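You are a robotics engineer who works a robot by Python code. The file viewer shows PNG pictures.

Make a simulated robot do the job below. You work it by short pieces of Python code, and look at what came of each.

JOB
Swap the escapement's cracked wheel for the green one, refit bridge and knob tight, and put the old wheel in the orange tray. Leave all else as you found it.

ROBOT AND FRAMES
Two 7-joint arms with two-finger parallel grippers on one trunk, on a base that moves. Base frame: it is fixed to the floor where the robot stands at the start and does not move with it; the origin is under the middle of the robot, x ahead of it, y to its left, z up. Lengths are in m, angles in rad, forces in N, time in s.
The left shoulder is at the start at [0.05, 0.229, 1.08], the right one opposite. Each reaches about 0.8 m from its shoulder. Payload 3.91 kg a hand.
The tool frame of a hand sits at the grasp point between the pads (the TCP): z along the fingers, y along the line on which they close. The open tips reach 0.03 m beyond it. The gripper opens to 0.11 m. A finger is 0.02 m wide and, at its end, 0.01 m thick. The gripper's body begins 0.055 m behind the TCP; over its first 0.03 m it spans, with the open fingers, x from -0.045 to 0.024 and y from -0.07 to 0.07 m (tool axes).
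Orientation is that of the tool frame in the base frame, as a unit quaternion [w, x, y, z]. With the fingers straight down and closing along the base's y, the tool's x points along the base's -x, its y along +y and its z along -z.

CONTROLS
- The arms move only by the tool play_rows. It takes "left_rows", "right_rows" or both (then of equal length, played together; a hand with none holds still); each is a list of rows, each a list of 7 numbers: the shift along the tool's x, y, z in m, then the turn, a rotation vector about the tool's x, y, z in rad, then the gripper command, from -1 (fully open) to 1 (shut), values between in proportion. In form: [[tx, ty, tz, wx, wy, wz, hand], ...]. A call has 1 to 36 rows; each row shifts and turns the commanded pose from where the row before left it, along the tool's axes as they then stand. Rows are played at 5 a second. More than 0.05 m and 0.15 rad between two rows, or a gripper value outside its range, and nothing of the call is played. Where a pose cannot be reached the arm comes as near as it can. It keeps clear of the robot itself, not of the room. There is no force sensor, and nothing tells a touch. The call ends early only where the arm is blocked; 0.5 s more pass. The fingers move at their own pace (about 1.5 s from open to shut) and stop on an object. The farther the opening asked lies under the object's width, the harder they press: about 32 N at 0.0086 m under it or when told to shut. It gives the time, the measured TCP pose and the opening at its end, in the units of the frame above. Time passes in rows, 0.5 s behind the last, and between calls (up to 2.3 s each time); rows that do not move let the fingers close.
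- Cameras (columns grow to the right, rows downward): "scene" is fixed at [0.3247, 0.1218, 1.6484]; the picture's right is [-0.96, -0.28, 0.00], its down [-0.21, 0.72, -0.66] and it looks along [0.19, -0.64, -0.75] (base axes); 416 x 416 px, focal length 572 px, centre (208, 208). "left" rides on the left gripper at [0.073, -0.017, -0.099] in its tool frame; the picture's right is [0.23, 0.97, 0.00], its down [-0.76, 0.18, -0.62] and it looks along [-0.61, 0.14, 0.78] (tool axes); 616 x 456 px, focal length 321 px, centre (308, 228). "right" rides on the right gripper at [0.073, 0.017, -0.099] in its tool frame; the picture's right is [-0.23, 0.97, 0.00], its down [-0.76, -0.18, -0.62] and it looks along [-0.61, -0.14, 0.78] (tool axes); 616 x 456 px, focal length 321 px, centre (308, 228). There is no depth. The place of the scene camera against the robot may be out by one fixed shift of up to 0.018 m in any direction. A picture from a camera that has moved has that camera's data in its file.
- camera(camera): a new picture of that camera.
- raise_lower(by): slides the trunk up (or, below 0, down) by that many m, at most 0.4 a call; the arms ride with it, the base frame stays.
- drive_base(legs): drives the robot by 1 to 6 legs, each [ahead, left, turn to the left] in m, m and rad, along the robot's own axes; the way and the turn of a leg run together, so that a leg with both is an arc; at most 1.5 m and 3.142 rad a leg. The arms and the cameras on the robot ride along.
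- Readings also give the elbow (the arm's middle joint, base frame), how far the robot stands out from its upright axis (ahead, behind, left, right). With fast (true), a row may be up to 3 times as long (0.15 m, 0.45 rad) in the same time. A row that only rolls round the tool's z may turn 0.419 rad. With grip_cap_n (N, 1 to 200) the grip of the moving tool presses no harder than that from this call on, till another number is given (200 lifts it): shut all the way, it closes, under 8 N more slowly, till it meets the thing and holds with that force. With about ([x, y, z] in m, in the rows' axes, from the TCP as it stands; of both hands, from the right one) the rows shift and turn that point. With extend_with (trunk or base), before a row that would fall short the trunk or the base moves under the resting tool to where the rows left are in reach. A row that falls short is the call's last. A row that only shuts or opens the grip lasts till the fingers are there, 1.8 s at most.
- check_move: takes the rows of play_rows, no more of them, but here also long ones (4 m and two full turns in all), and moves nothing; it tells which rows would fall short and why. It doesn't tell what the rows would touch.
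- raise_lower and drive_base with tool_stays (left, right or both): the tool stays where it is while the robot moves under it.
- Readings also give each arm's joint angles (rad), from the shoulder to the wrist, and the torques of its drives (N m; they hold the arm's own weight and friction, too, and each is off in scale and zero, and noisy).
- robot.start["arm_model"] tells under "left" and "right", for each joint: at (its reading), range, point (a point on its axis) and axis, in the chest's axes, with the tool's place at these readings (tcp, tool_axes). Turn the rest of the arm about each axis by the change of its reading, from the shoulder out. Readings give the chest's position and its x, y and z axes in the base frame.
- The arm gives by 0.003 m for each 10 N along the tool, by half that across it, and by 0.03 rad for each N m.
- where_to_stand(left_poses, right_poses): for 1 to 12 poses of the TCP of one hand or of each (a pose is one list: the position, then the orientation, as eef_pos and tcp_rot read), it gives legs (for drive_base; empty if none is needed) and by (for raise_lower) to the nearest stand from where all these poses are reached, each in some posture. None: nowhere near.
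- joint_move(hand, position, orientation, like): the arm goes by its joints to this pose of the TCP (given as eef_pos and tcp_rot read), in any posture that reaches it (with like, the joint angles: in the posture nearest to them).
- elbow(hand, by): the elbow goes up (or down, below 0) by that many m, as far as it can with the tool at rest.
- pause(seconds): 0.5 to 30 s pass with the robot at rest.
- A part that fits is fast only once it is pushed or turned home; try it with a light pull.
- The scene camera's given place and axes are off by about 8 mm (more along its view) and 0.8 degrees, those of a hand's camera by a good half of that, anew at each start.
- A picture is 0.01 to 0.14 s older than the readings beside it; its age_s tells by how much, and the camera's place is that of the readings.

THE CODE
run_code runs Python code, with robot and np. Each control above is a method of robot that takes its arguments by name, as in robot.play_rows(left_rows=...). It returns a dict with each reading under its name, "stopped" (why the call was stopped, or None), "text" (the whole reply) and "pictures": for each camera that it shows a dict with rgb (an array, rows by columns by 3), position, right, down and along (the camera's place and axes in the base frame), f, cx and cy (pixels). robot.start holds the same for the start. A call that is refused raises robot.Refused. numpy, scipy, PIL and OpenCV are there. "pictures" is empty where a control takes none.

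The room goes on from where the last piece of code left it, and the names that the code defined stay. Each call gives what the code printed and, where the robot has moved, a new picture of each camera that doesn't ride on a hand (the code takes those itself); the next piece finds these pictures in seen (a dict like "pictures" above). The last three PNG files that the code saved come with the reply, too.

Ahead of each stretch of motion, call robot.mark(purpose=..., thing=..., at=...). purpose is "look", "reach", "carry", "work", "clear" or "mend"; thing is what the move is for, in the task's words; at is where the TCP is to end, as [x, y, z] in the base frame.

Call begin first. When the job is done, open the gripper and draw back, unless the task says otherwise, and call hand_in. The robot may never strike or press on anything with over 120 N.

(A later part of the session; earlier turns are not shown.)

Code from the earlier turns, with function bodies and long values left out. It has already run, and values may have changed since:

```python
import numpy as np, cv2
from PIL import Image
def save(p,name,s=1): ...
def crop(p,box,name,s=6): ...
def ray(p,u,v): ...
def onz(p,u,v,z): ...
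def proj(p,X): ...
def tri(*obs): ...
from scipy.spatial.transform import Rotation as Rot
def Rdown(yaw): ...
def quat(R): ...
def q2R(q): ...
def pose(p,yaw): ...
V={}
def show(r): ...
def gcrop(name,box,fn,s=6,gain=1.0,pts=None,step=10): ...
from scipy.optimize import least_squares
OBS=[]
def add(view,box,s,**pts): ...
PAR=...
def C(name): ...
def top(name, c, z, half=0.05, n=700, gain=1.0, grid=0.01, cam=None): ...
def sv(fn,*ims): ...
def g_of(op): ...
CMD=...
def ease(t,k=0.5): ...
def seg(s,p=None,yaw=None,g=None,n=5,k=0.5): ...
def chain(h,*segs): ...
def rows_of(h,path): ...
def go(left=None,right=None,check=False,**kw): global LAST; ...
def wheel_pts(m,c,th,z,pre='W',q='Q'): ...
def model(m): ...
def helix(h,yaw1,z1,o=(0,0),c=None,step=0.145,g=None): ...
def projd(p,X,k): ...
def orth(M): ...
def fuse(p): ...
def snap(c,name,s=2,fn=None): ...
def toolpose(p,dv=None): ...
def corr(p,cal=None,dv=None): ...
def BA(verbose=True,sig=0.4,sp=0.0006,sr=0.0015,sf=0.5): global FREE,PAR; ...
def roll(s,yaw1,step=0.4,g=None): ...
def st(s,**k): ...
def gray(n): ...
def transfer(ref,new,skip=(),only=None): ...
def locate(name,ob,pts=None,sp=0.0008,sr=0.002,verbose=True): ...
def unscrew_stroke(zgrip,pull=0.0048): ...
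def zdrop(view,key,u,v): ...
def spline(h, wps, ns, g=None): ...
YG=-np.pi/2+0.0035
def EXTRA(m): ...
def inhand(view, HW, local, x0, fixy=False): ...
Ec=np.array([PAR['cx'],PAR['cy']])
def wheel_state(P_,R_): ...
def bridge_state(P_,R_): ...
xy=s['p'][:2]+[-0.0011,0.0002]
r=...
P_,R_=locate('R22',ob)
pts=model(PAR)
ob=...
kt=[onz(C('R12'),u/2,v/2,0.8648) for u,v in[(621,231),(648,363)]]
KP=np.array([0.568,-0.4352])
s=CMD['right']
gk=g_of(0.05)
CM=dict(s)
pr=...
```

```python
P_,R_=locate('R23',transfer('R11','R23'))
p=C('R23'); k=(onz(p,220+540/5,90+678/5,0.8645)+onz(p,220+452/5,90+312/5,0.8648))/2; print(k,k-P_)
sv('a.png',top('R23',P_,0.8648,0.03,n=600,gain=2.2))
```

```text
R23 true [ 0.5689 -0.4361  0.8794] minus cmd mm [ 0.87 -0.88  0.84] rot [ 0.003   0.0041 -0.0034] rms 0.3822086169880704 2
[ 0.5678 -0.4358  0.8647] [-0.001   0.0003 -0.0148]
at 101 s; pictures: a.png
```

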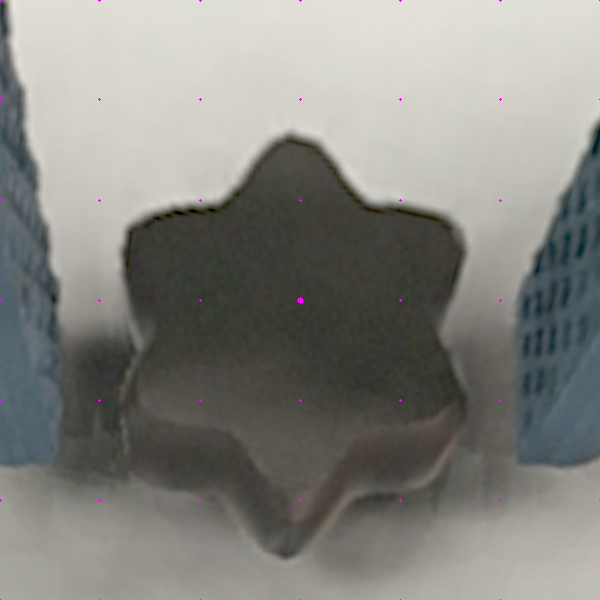

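```python
s=CMD['right']
pr=[st(s,p=s['p']+[-0.0011,0.0004,-0.0008],g=g_of(0.044))]; pr+=[st(pr[-1],g=1.0)]; CM=dict(s); CMD['right']=pr[-1]; p0=pr[-1]['p']
Y45=np.radians(45)
pr+=spline('right',[(p0[0],p0[1],0.91,0,1),(0.56,-0.415,0.97,0.12,1),(0.535,-0.335,0.99,0.52,1),(Ec[0]-0.0006,Ec[1],0.984,Y45,1),(Ec[0]-0.0006,Ec[1],0.9738,Y45,1)],[3,3,4,3,2]); CMD['right']=CM
print(np.abs(np.array(rows_of('right',pr))).max(0))
r=go(None,pr,check=True)
if 'every row' in r['text']:
    robot.mark(purpose='carry',thing='knob onto the stud',at=[Ec[0],Ec[1],0.9738])
    go(None,pr); snap('right','R24',0); snap('left','L13',0); gcrop('R24',(170,0,520,290),'a.png',4,gain=1.3); gcrop('L13',(0,140,170,280),'b.png',6)
```

```text
[0.0069 0.0244 0.024  0.     0.     0.1141 1.    ]
every row is in reach
t 104.9 stopped None
right [ 0.5191 -0.2828  0.9736] cmd yaw 0.785 err mm [ 0.3  1.  -0.2] rot [ 0.      0.     -0.0014] open 0.0334 
   q [-0.866, 2.534, 0.993, 1.944, -1.073, 1.274, -2.836] tq [10.91, 1.32, 4.8, -3.03, 0.05, 0.02, 0.04] elb [0.3709, -0.5327, 1.2432] chest 1.0797
at 105 s; pictures: scene, a.png, b.png
```

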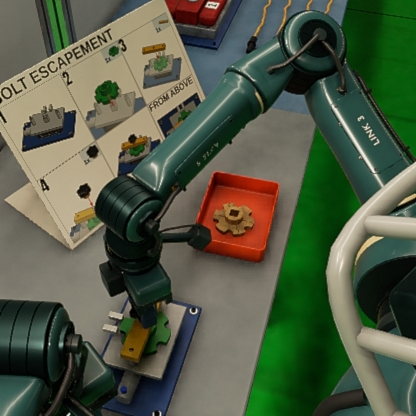

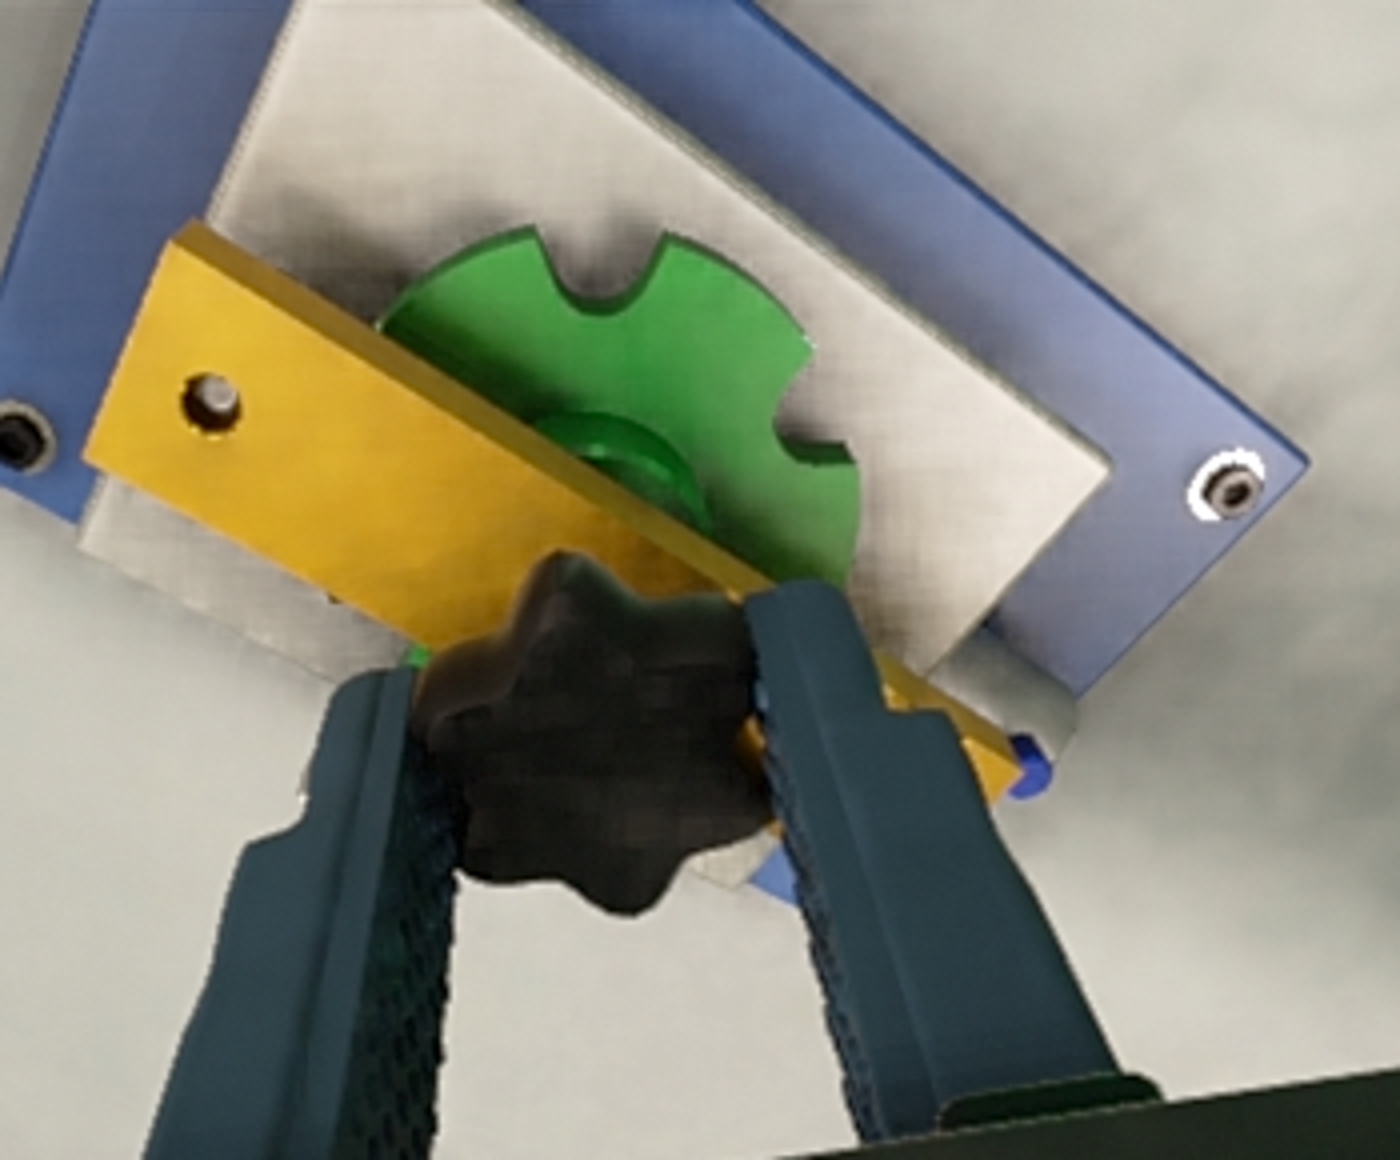

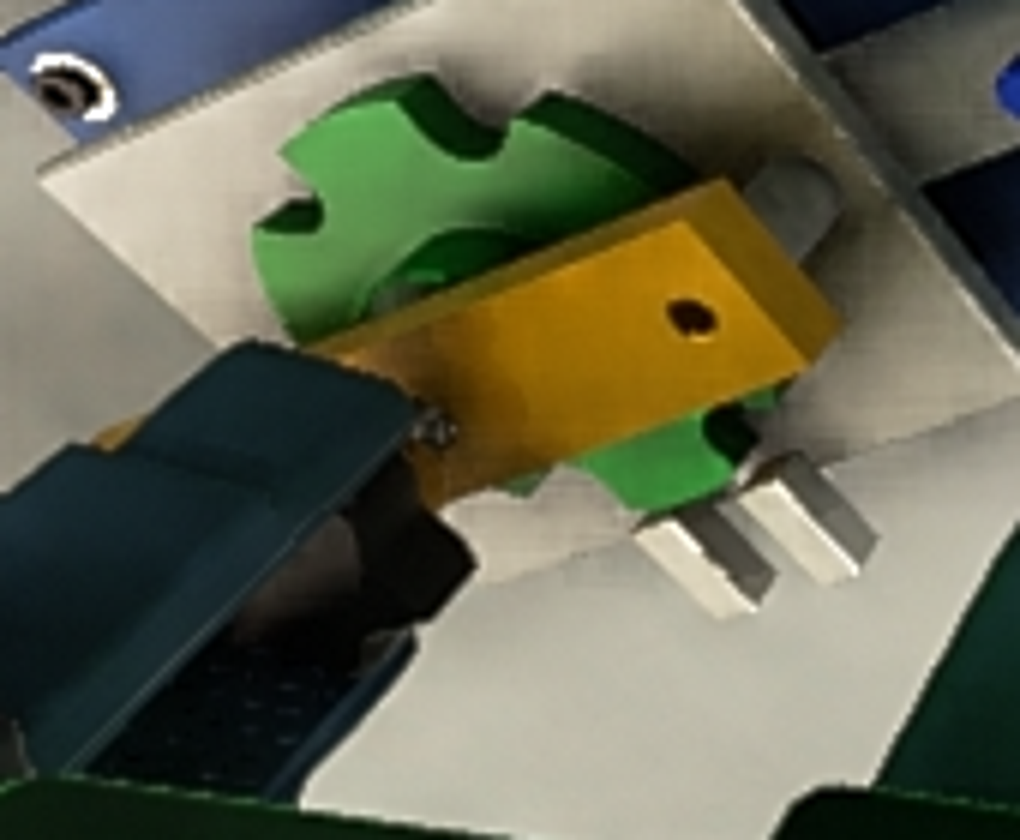

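```python
ob=[('R24',k,170+x/4,y/4) for k,(x,y) in dict(Hm=(211,403),Bnm=(167,243),Bfm=(81,457),Bnp=(1023,775),Pfm=(77,548),Pnp=(1111,471),Pfp=(733,890),Snp=(1226,484),Anp=(1310,462),O3b=(532,237),O3a=(668,244),O2b=(813,348),O2a=(856,464)).items()]
P_,R_=locate('R24',ob); OB24=ob
pts=model(PAR); print([(o[1],(proj(C('R24'),pts[o[1]])-o[2:]).round(1)) for o in ob])
# knob in the hand, from the far lobe's top and the near lobe's bottom, against the first grip
def tooluv(X):
    p=V['R24']; return proj(corr(p),p['p0']+p['R0']@np.array(X))
k0=np.array([-0.0015,0,0.0139]); A=[k0+[-0.0185,0,0.0003],k0+[0.019,0,0.012]]
print([tooluv(a) for a in A])
d=np.array([[327.5-328.6,228.8-232.6],[310.8-311.4,137.3-141.4]])
f=lambda x:np.r_[np.ravel([(tooluv(a+x)-tooluv(a))-e for a,e in zip(A,d)])/0.4,x[1]/0.0001,x[2]/0.0006]
kx=k0+least_squares(f,np.zeros(3),x_scale=0.001).x; print('knob in tool',kx)
b=P_+R_@(kx+[0,0,0.0243]); print('boss',b,((b[:2]-Ec)*1000).round(2))
```

```text
R24 true [ 0.519  -0.2839  0.9737] minus cmd mm [ 0.17 -0.09 -0.12] rot [ 0.0002 -0.0012 -0.0025] rms 0.471506986316079 13
[('Hm', array([-0.8,  0.3])), ('Bnm', array([-0.3, -0.7])), ('Bfm', array([-0.1, -0.1])), ('Bnp', array([-0. , -1.2])), ('Pfm', array([ 0.2, -0.1])), ('Pnp', array([ 0.1, -0.8])), ('Pfp', array([-0.1,  0. ])), ('Snp', array([-0.2,  0.1])), ('Anp', array([-0.4,  0.6])), ('O3b', array([0.4, 0.8])), ('O3a', array([-0. ,  0.3])), ('O2b', array([0.4, 0.5])), ('O2a', array([ 0.5, -0.3]))]
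[array([328.8312, 232.224 ]), array([310.4131, 143.0826])]
knob in tool [ 0.0001 -0.      0.0144]
boss [ 0.5189 -0.2839  0.935 ] [-0.47 -0.18]
at 105 s; pictures: none, as the robot has not moved
```

```python
s=CMD['right']; EK=s['p'][:2]+[0.0005,0.0002]
robot.mark(purpose='work',thing='knob (screw on)',at=[EK[0],EK[1],0.965])
r=go(None,chain('right',dict(p=[EK[0],EK[1],0.9725],n=1),dict(p=[EK[0],EK[1],0.9652],n=3,k=0)))
snap('right','R25',0)
OBS_keep=list(OBS); OBS+=OB24
P_,R_=locate('R25',transfer('R24','R25',skip=('Pfp','Bnp'))); OBS[:]=OBS_keep
YC,YD=np.radians(20),np.radians(-280)
if P_[2]<0.9692:
    r=go(None,roll(CMD['right'],YD,0.3)); snap('right','R26',0); gcrop('R26',(170,0,470,300),'a.png',4)
```

```text
t 105.9 stopped None
right [ 0.5193 -0.2829  0.9673] cmd yaw 0.785 err mm [-0.   0.7  2.1] rot [ 0.0011  0.0026 -0.0014] open 0.0334 
   q [-0.874, 2.536, 0.986, 1.948, -1.082, 1.26, -2.831] tq [9.87, 0.65, 4.34, -3.05, -0.11, -0.18, 0.0] elb [0.372, -0.5313, 1.2375] chest 1.0797
R25 true [ 0.5193 -0.2838  0.9679] minus cmd mm [-0.02 -0.21  2.67] rot [ 0.0007  0.0005 -0.0038] rms 0.5430800570245361 11
t 110.1 stopped None
right [ 0.5202 -0.284   0.9683] cmd yaw -4.887 err mm [ 0.9 -0.4  3.1] rot [-0.0013  0.0015 -0.004 ] open 0.0334 
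   q [-0.834, 2.564, 0.925, 1.95, -1.049, 1.215, 2.822] tq [9.91, 1.03, 3.69, -2.72, 0.21, 0.07, 0.11] elb [0.3694, -0.5219, 1.251] chest 1.0804
at 110 s; pictures: scene, a.png
```

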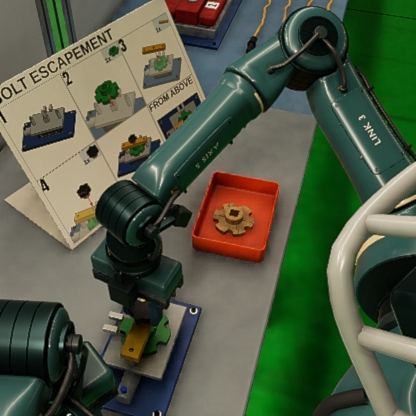

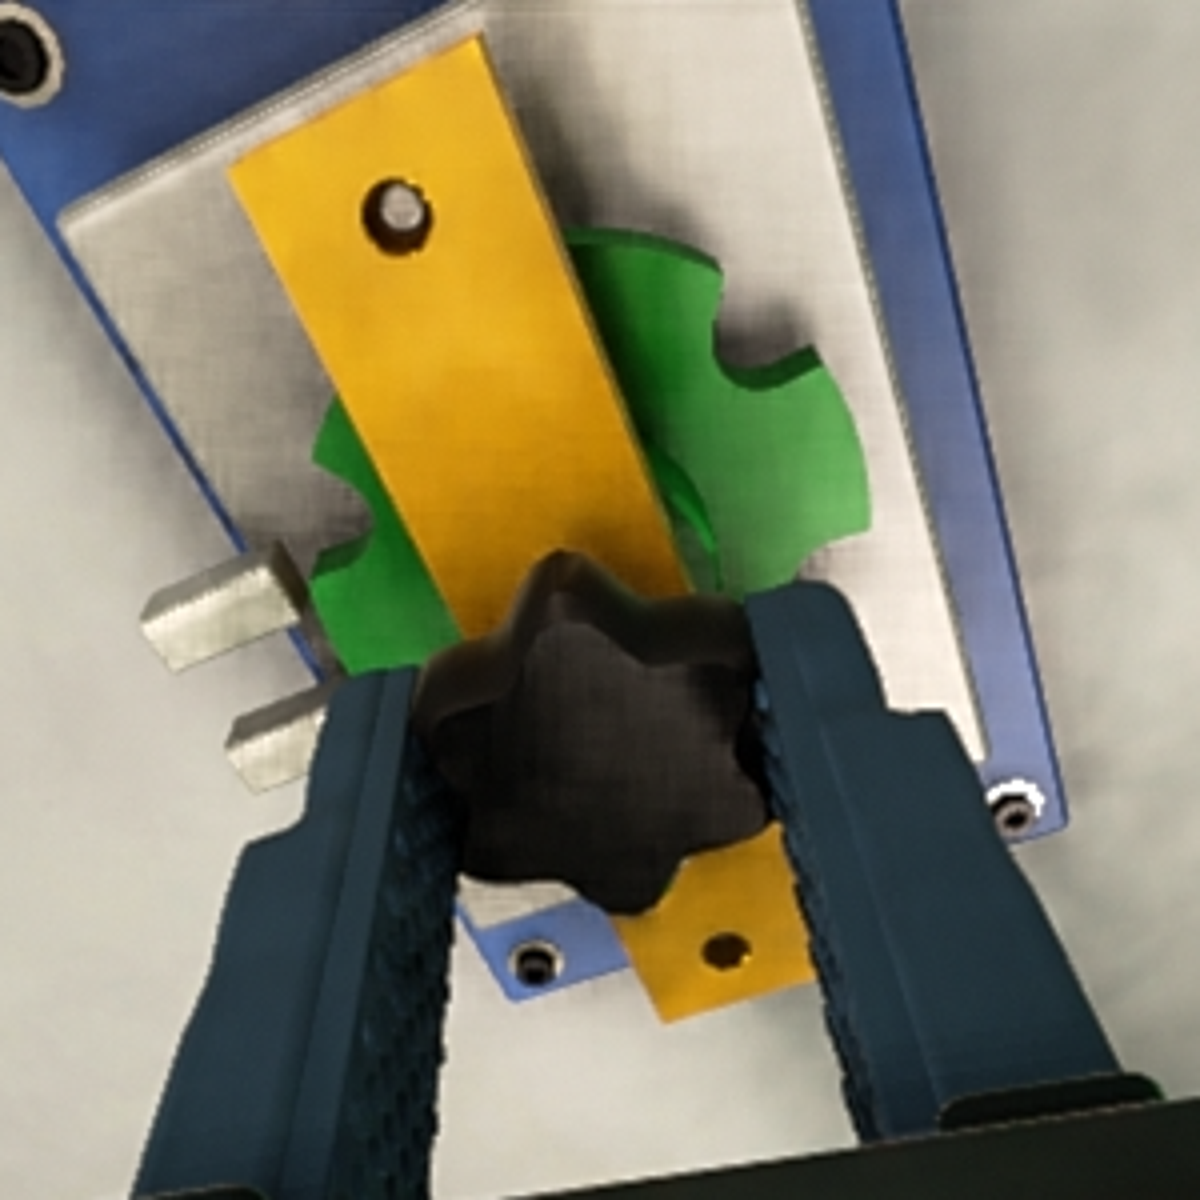

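```python
OB26=[('R26',k,170+x/4,y/4) for k,(x,y) in dict(Hm=(397,216),Hp=(727,950),Bfm=(227,172),Bnm=(478,42),Bfp=(665,1024),Pfm=(58,228),Pfp=(475,929),Sfp=(536,961),Afp=(512,1002),Anp=(1068,829),G1=(139,625),G2=(172,671),G3=(224,748),G4=(254,794),
  O5a=(311,458),O5b=(308,581),O3b=(724,276),O3a=(823,364),O2b=(872,529)).items()]
P_,R_=locate('R26',OB26)
print([(o[1],(proj(C('R26'),pts[o[1]])-o[2:]).round(1)) for o in OB26])
print('knob top',P_[2]-kx[2],'above seat mm',(P_[2]-kx[2]-PAR['zK'])*1000)
```

```text
R26 true [ 0.5194 -0.2841  0.9666] minus cmd mm [ 0.11 -0.51  1.4 ] rot [ 0.0012  0.0026 -0.0029] rms 0.5124964426607538 19
[('Hm', array([0.1, 0.1])), ('Hp', array([-0.3, -0. ])), ('Bfm', array([-0.3, -0.9])), ('Bnm', array([-0.5, -1. ])), ('Bfp', array([-0.4, -0.1])), ('Pfm', array([ 0.7, -0.5])), ('Pfp', array([1.2, 0. ])), ('Sfp', array([0.1, 0. ])), ('Afp', array([0.5, 0.1])), ('Anp', array([-0.6, -0.7])), ('G1', array([-0.1, -0.2])), ('G2', array([-0.1,  0.3])), ('G3', array([0.3, 0.8])), ('G4', array([-0.1, -0.2])), ('O5a', array([0.2, 1.3])), ('O5b', array([0.8, 0.2])), ('O3b', array([0. , 0.5])), ('O3a', array([0.1, 0.2])), ('O2b', array([-0.5,  0.1]))]
knob top 0.952188237497836 above seat mm 4.057775890280446
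at 110 s; pictures: none, as the robot has not moved
```

```python
def screw_stroke(zg,yend=YD,dz=None,relax=True):
    s=CMD['right']; go_=g_of(0.052); pa=[]
    if abs(s['p'][2]-zg)>0.0004: pa+=[st(s,p=[EK[0],EK[1],zg])]
    pa+=[st(pa[-1] if pa else s,g=go_)]
    pa+=roll(pa[-1],YC,0.41)
    pa+=[st(pa[-1]),st(pa[-1],g=1.0)]
    dz=0.00125*(YC-yend)/(2*np.pi) if dz is None else dz
    pa+=[st(pa[-1],p=[EK[0],EK[1],pa[-1]['p'][2]-dz],yaw=YC-0.14)]
    pa+=roll(pa[-1],yend,0.36)
    return go(None,pa)
def knob_check(name):
    snap('right',name,0); keep=list(OBS); OBS.extend(OB26)
    ob=transfer('R26',name); OBS[:]=keep
    P_,R_=locate(name,ob)
    a=np.float32([[327.5,228.8],[310.8,137.3],[340,214],[313,221]])-0.5
    b,ok,e=cv2.calcOpticalFlowPyrLK(gray('R26'),gray(name),a,None,winSize=(15,15),maxLevel=1)
    print('knob shift in hand px',(b-a).round(1).tolist(),'hand z',P_[2].round(4)); return P_
robot.mark(purpose='work',thing='knob (screw on)',at=[EK[0],EK[1],0.9645])
screw_stroke(0.9665); knob_check('R27')
screw_stroke(CMD['right']['p'][2]); knob_check('R28')
gcrop('R28',(170,0,470,300),'a.png',3)
```

```text
t 118.1 stopped None
right [ 0.5183 -0.2839  0.9666] cmd yaw -4.887 err mm [-1.  -0.3  1.1] rot [ 0.0013 -0.0015 -0.0024] open 0.0334 
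   q [-0.833, 2.56, 0.925, 1.953, -1.052, 1.213, 2.822] tq [9.75, 1.82, 4.22, -2.51, 0.45, -0.22, 0.09] elb [0.368, -0.5263, 1.2532] chest 1.0803
R27 true [ 0.5193 -0.2844  0.9657] minus cmd mm [-0.06 -0.85  0.21] rot [ 0.0014 -0.0023 -0.0022] rms 5.973239591590188 18
knob shift in hand px [[0.4000000059604645, -0.20000000298023224], [-0.0, -0.20000000298023224], [-0.0, 0.5], [0.20000000298023224, -0.20000000298023224]] hand z 0.9657
t 125.8 stopped None
right [ 0.5192 -0.2826  0.9652] cmd yaw -4.887 err mm [-0.1  1.   0.8] rot [ 0.0013 -0.0015  0.0004] open 0.0334 
   q [-0.833, 2.566, 0.922, 1.951, -1.049, 1.211, 2.819] tq [11.01, 1.35, 4.26, -3.35, 0.19, 0.05, 0.08] elb [0.3692, -0.5263, 1.2533] chest 1.0805
R28 true [ 0.5195 -0.2836  0.965 ] minus cmd mm [ 0.2  -0.07  0.55] rot [0.0006 0.0008 0.0021] rms 11.04750421386507 19
knob shift in hand px [[-0.5, -1.600000023841858], [-0.10000000149011612, -1.7999999523162842], [0.30000001192092896, -1.2999999523162842], [0.800000011920929, -1.0]] hand z 0.965
at 126 s; pictures: scene, a.png
```

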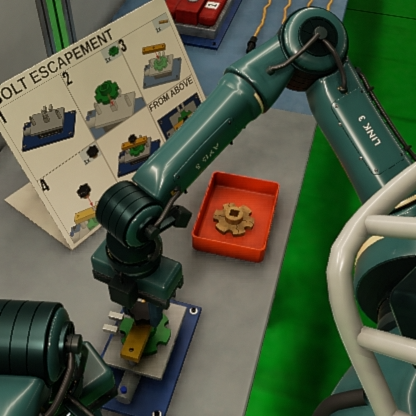

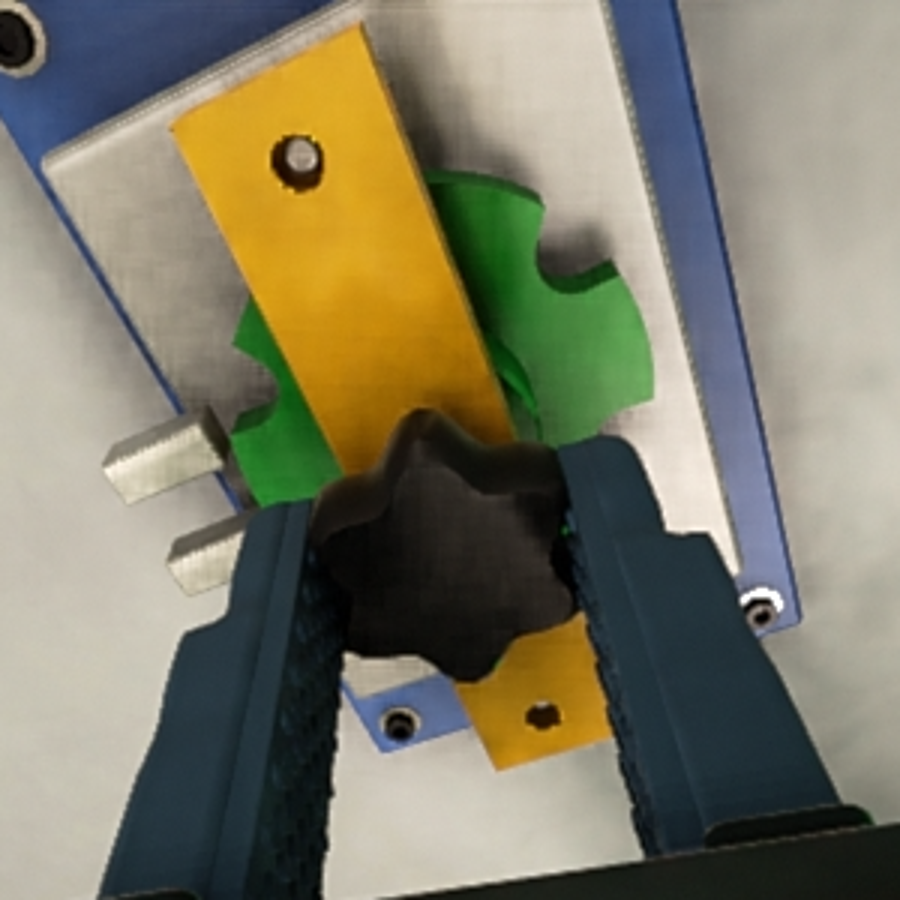

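```python
robot.mark(purpose='work',thing='knob (screw on)',at=[EK[0],EK[1],0.9629])
screw_stroke(0.9639); knob_check('R29')
snap('left','L14',0); gcrop('L14',(0,140,170,280),'b.png',6)
```

```text
t 134.1 stopped None
right [ 0.5193 -0.2833  0.9638] cmd yaw -4.887 err mm [-0.   0.3  0.9] rot [ 0.0015  0.0013 -0.004 ] open 0.0334 
   q [-0.838, 2.56, 0.925, 1.953, -1.052, 1.211, 2.822] tq [11.0, 1.39, 4.51, -3.32, 0.08, 0.06, 0.01] elb [0.366, -0.5278, 1.2501] chest 1.0782
R29 true [ 0.5194 -0.2843  0.9636] minus cmd mm [ 0.05 -0.77  0.73] rot [ 0.0036  0.0022 -0.0038] rms 0.5278903676917632 19
knob shift in hand px [[-0.20000000298023224, 0.6000000238418579], [0.20000000298023224, 0.20000000298023224], [0.10000000149011612, 0.800000011920929], [1.899999976158142, 1.100000023841858]] hand z 0.9636
at 134 s; pictures: scene, b.png
```

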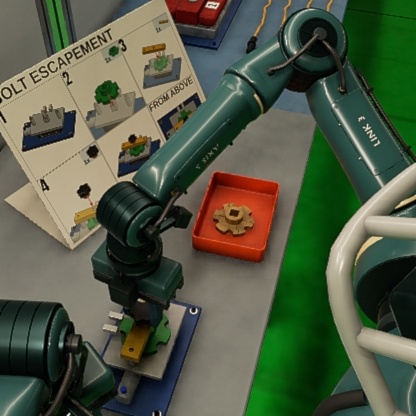

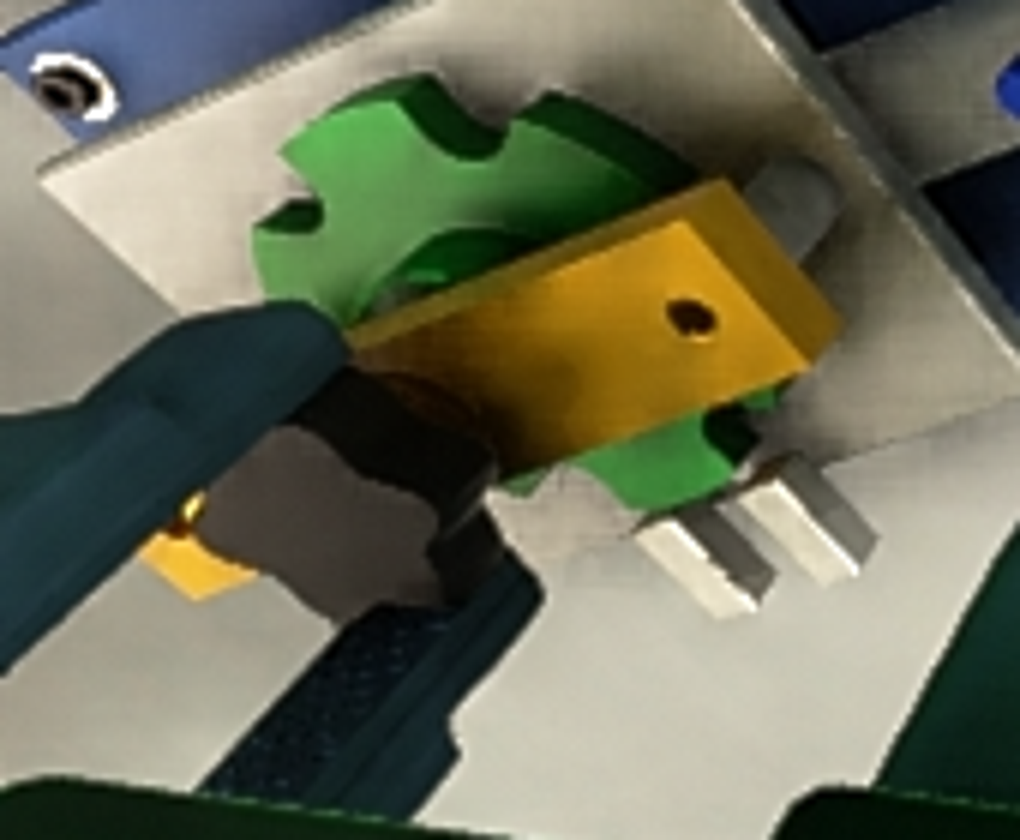

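```python
robot.mark(purpose='work',thing='knob (tighten)',at=[EK[0],EK[1],0.9619])
r=screw_stroke(0.9629,yend=np.radians(-185),dz=0.001)
def tight(r):
    R=q2R(r['right_tcp_rot']); e=Rot.from_matrix(R@Rdown(CMD['right']['yaw']).T).as_rotvec()
    return abs(r['right_joint torques'][6])>0.25 or e[2]>0.02 or r['right_opening']>0.0342 or r['stopped']
for y in(-220,-250,-266):
    if tight(r): break
    r=go(None,roll(CMD['right'],np.radians(y),0.2))
snap('right','R30',0); gcrop('R30',(170,0,470,300),'a.png',4); print(np.degrees(CMD['right']['yaw']))
```

```text
t 141.1 stopped None
right [ 0.5191 -0.2843  0.9622] cmd yaw -3.229 err mm [-0.2 -0.7  0.3] rot [ 0.      0.     -0.0008] open 0.0334 
   q [-0.84, 2.564, 0.922, 1.953, -1.054, 1.206, 1.162] tq [10.96, 1.32, 4.2, -3.55, 0.19, 0.01, 0.11] elb [0.3704, -0.5254, 1.2513] chest 1.08
t 142.4 stopped None
right [ 0.5191 -0.2842  0.9621] cmd yaw -3.840 err mm [-0.2 -0.6  0.2] rot [0.0007 0.0019 0.0129] open 0.0334 
   q [-0.843, 2.56, 0.929, 1.955, -1.059, 1.211, 1.765] tq [10.84, 0.23, 4.32, -3.51, 0.13, -0.15, 0.58] elb [0.3711, -0.5262, 1.2495] chest 1.0797
-220.0
at 142 s; pictures: scene, a.png
```

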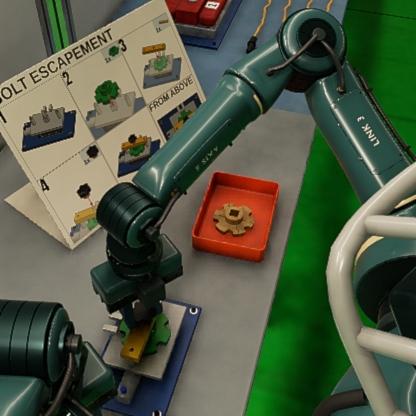

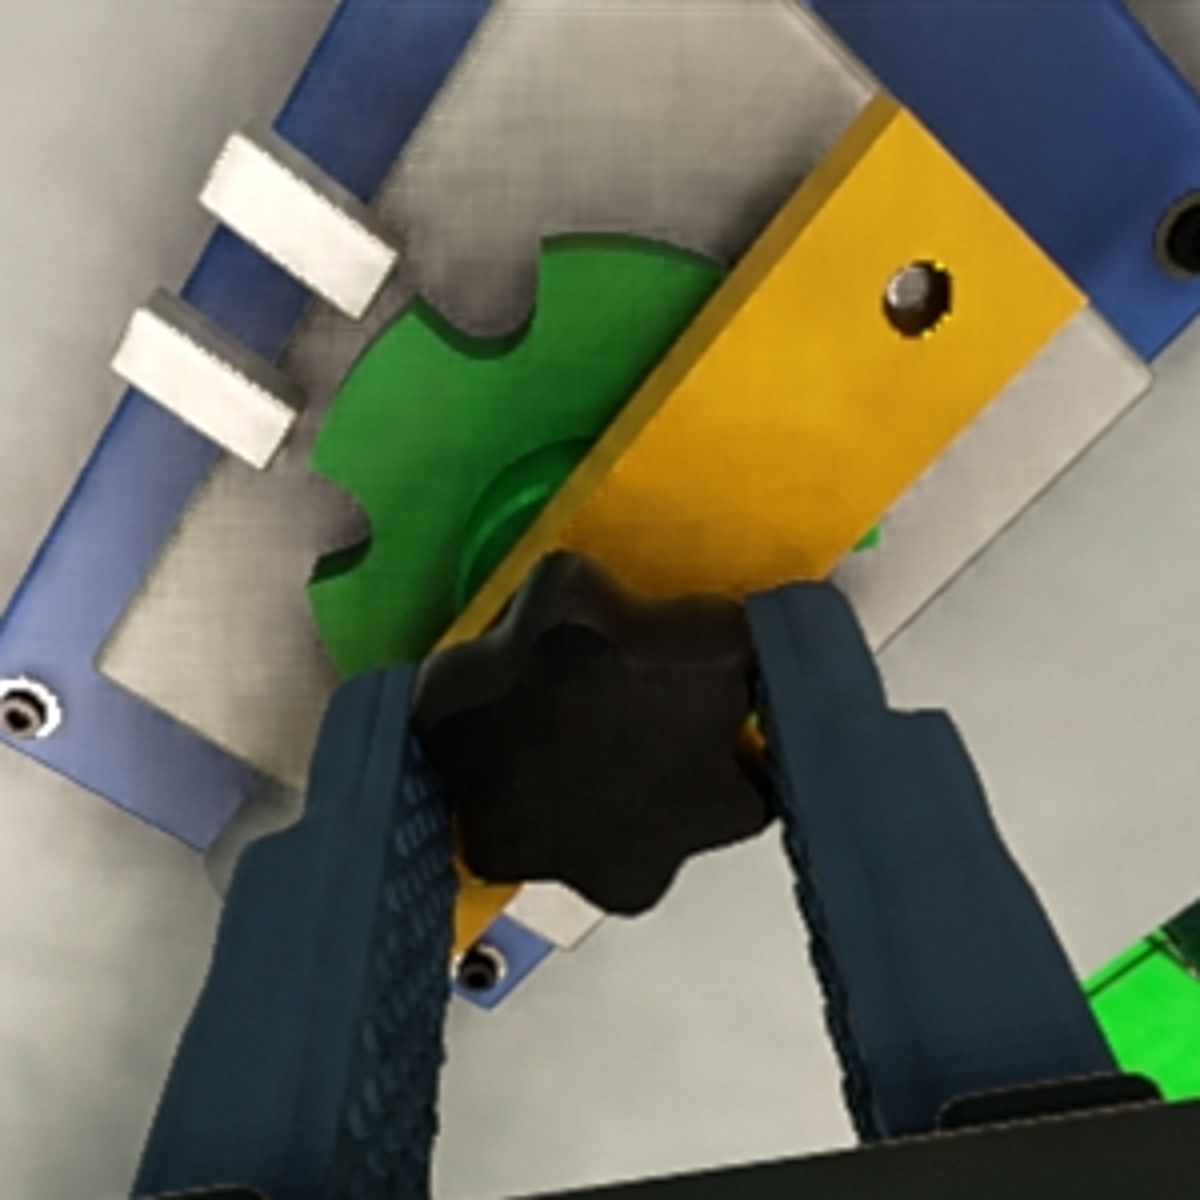

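```python
r=go(None,roll(CMD['right'],np.radians(-230),0.1))
snap('right','R31',0); gcrop('R31',(240,110,410,250),'a.png',5,gain=1.6)
```

```text
t 143.1 stopped None
right [ 0.519  -0.2842  0.9621] cmd yaw -4.014 err mm [-0.3 -0.6  0.2] rot [0.0027 0.001  0.0214] open 0.0334 
   q [-0.843, 2.56, 0.929, 1.955, -1.059, 1.21, 1.932] tq [11.19, 0.99, 3.88, -3.78, 0.41, 0.01, 0.94] elb [0.3711, -0.5262, 1.2495] chest 1.0802
at 143 s; pictures: scene, a.png
```

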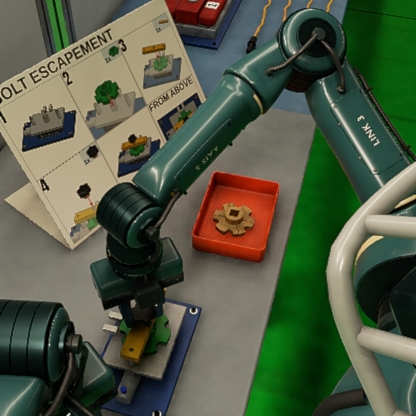

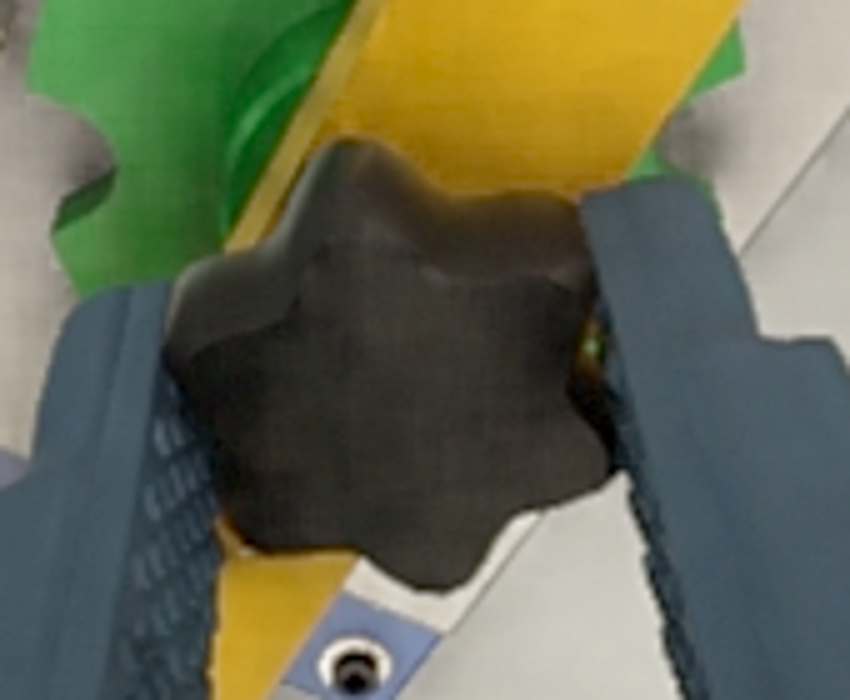

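```python
r=go(None,roll(CMD['right'],np.radians(-240),0.1))
snap('right','R32',0); gcrop('R32',(240,110,410,250),'a.png',5,gain=1.6)
```

```text
t 143.8 stopped None
right [ 0.5189 -0.284   0.9621] cmd yaw -4.189 err mm [-0.4 -0.4  0.2] rot [ 0.0017 -0.001   0.0322] open 0.0339 
   q [-0.845, 2.56, 0.93, 1.955, -1.061, 1.211, 2.096] tq [10.6, 0.09, 4.2, -4.18, 0.36, 0.12, 1.23] elb [0.3711, -0.5262, 1.2495] chest 1.0801
at 144 s; pictures: scene, a.png
```

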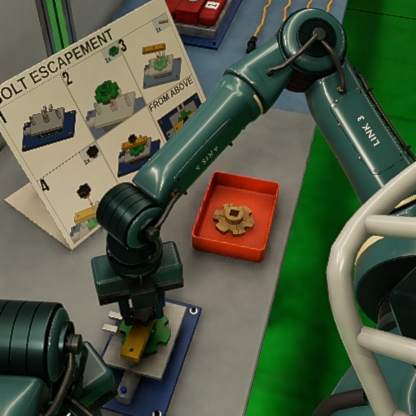

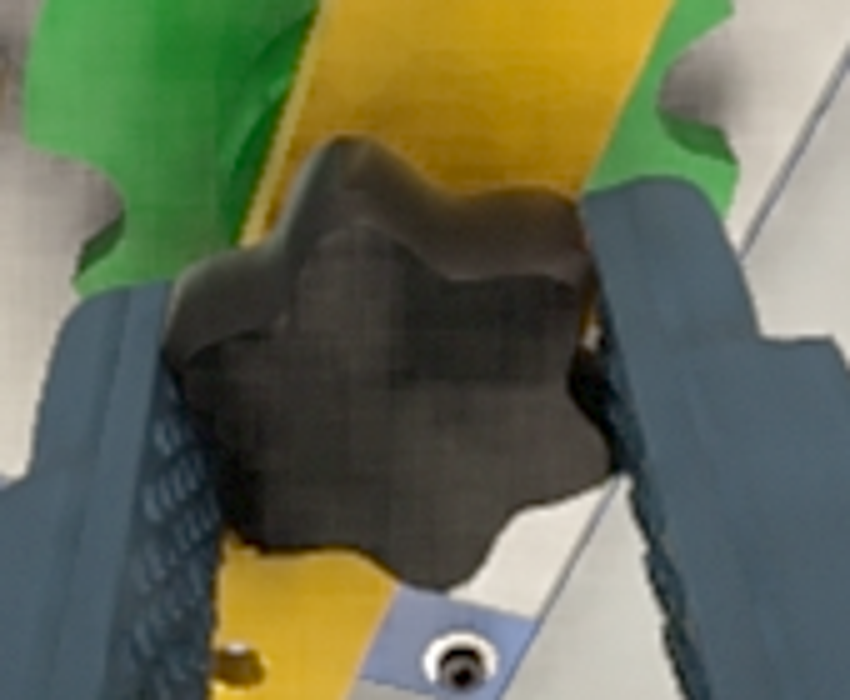

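```python
s=CMD['right']
robot.mark(purpose='work',thing='knob (light pull to check that it holds)',at=[EK[0],EK[1],0.9655])
r=go(None,seg(s,p=[EK[0],EK[1],0.9655],yaw=s['yaw']+0.028,n=2))
```

```text
t 144.4 stopped None
right [ 0.519  -0.284   0.9621] cmd yaw -4.161 err mm [-0.3 -0.4 -3.4] rot [0.     0.     0.0015] open 0.0336 
   q [-0.843, 2.559, 0.929, 1.957, -1.059, 1.211, 2.098] tq [13.66, -0.19, 6.49, -5.17, 0.41, 0.69, 0.22] elb [0.3711, -0.5262, 1.2495] chest 1.08
at 144 s; pictures: scene
```

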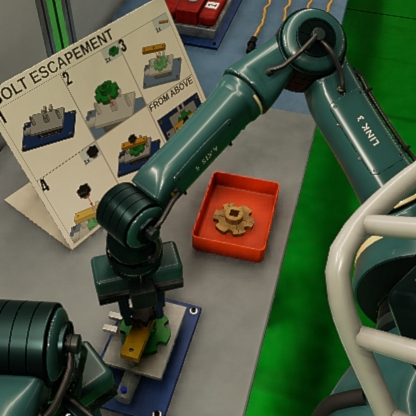

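```python
s=CMD['right']; gk=g_of(0.06)
pr=[st(s,p=[EK[0],EK[1],0.9623])]; pr+=[st(pr[-1],g=gk)]; CM=dict(s); CMD['right']=pr[-1]
pr+=spline('right',[(EK[0],EK[1],1.0,s['yaw'],gk),(0.485,-0.345,1.07,s['yaw'],-1)],[3,6]); CMD['right']=CM
robot.mark(purpose='clear',thing='knob',at=[0.485,-0.345,1.07])
go(None,pr); snap('right','R33',2); snap('left','L15',0); gcrop('L15',(0,60,240,280),'a.png',5)
snap('scene','S2',0)
Image.fromarray(np.hstack([V['S0']['rgb'],V['S2']['rgb']])).resize((1664,832),Image.LANCZOS).save('b.png')
```

```text
t 147.4 stopped None
right [ 0.4851 -0.3446  1.0704] cmd yaw -4.161 err mm [0.1 0.4 0.4] rot [-0.0027 -0.0008 -0.0002] open 0.1094 
   q [-0.646, 2.32, 1.059, 1.963, -0.948, 1.566, 1.997] tq [9.48, 3.72, 4.68, -3.94, 0.14, 0.16, 0.09] elb [0.3031, -0.5833, 1.2504] chest 1.0797
at 147 s; pictures: scene, R33.png, a.png, b.png
```

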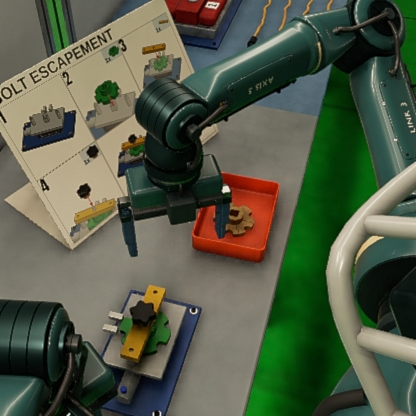

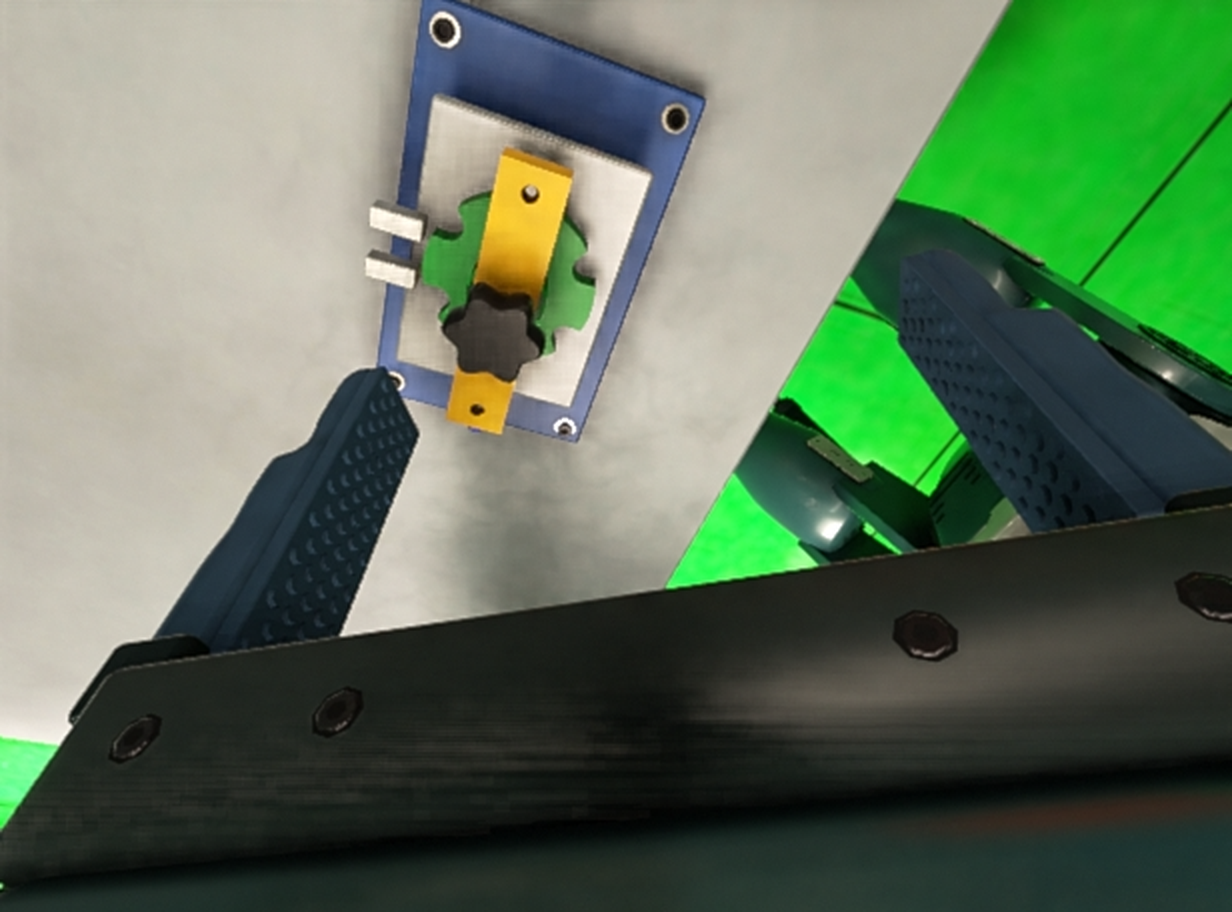

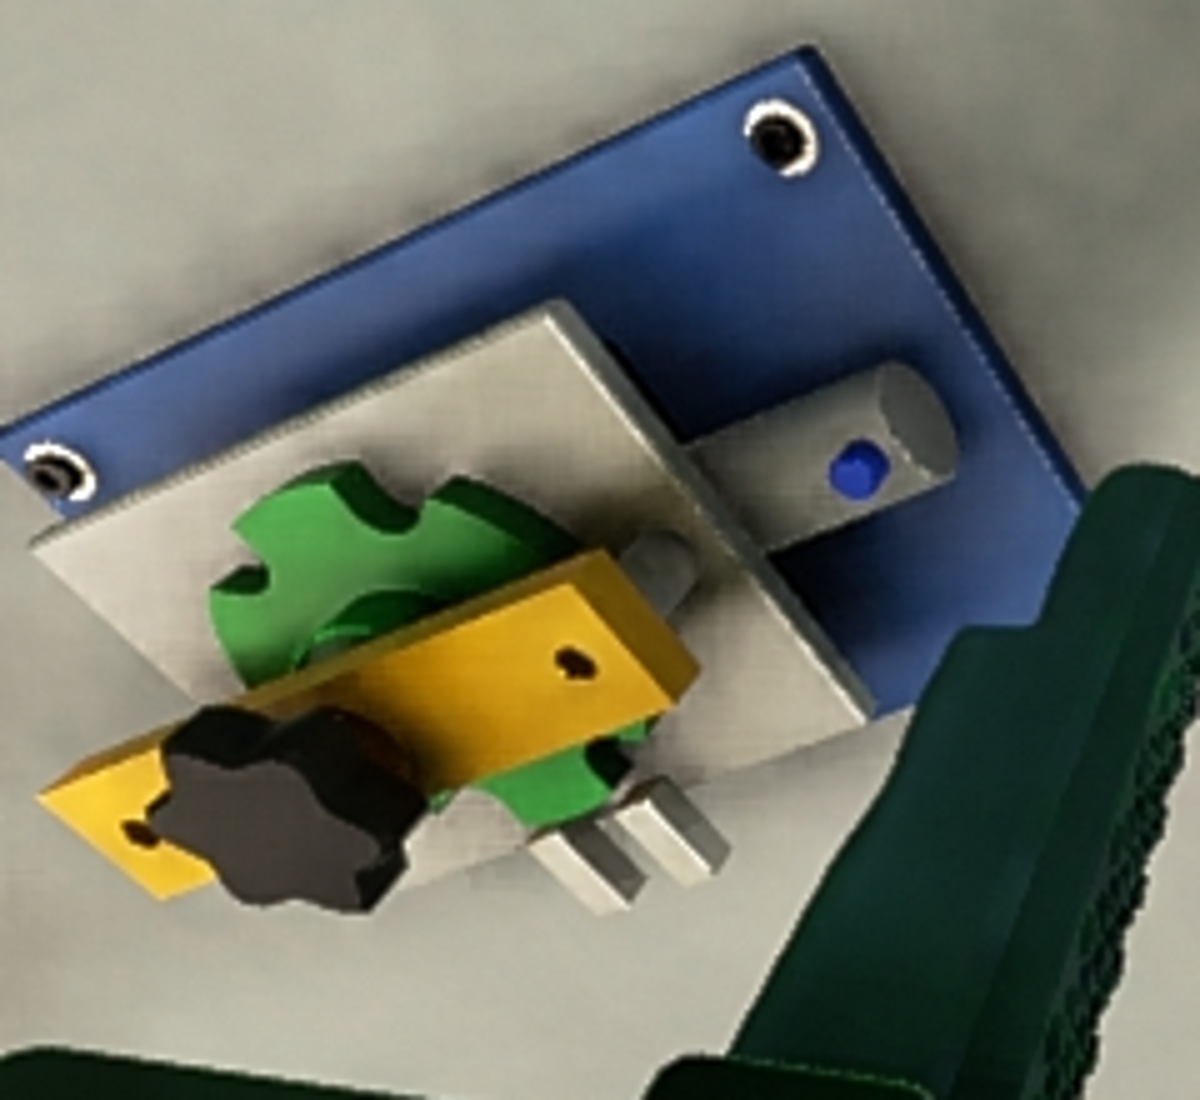

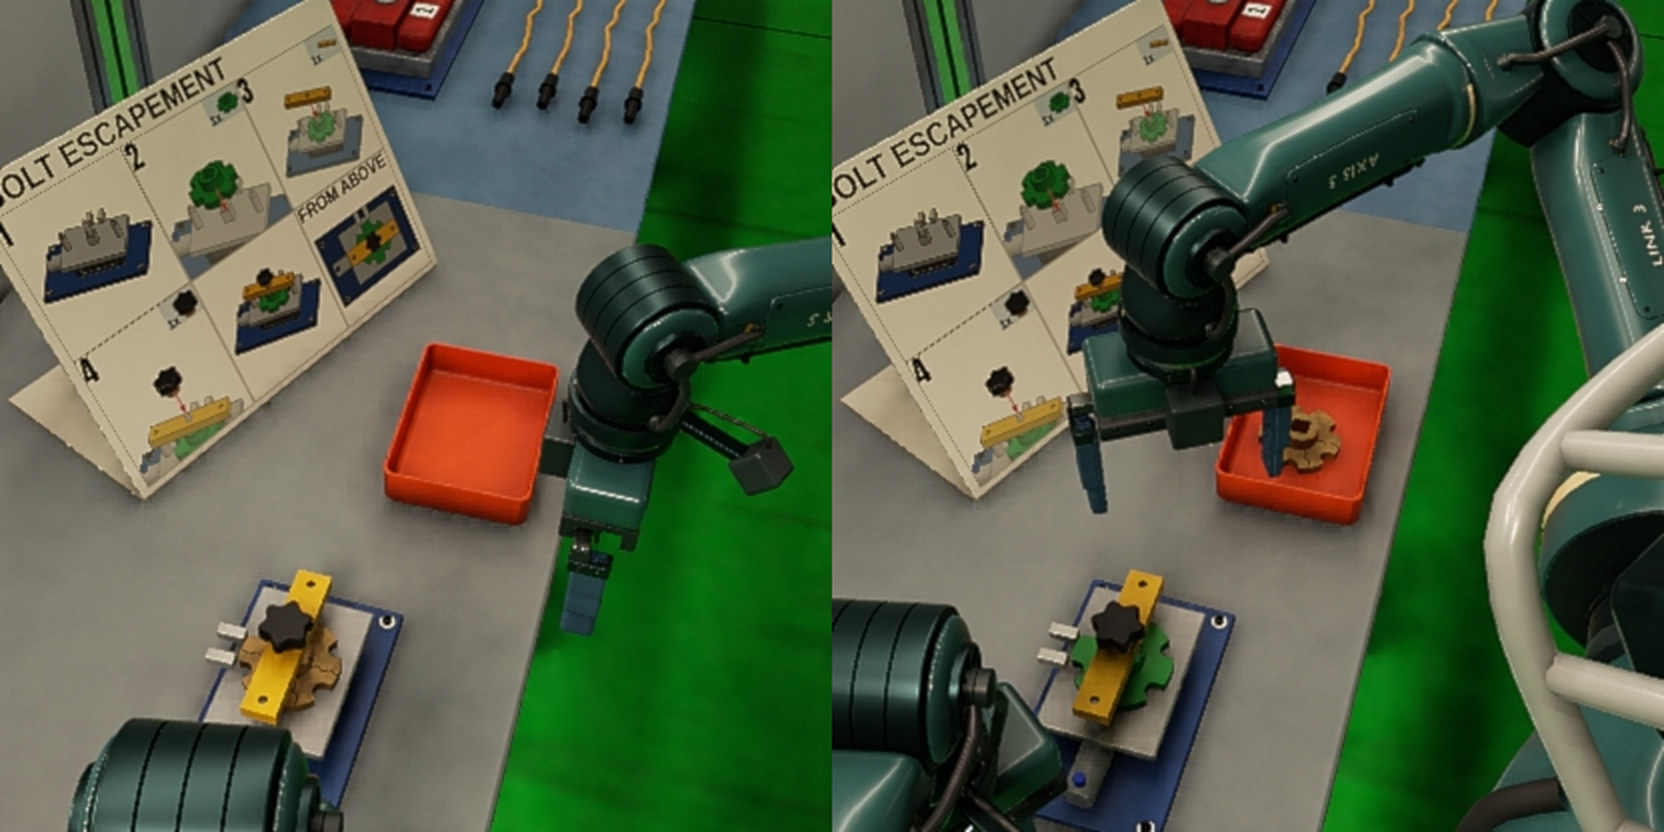

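Request:
hand_in()

```text
Handed in.
```

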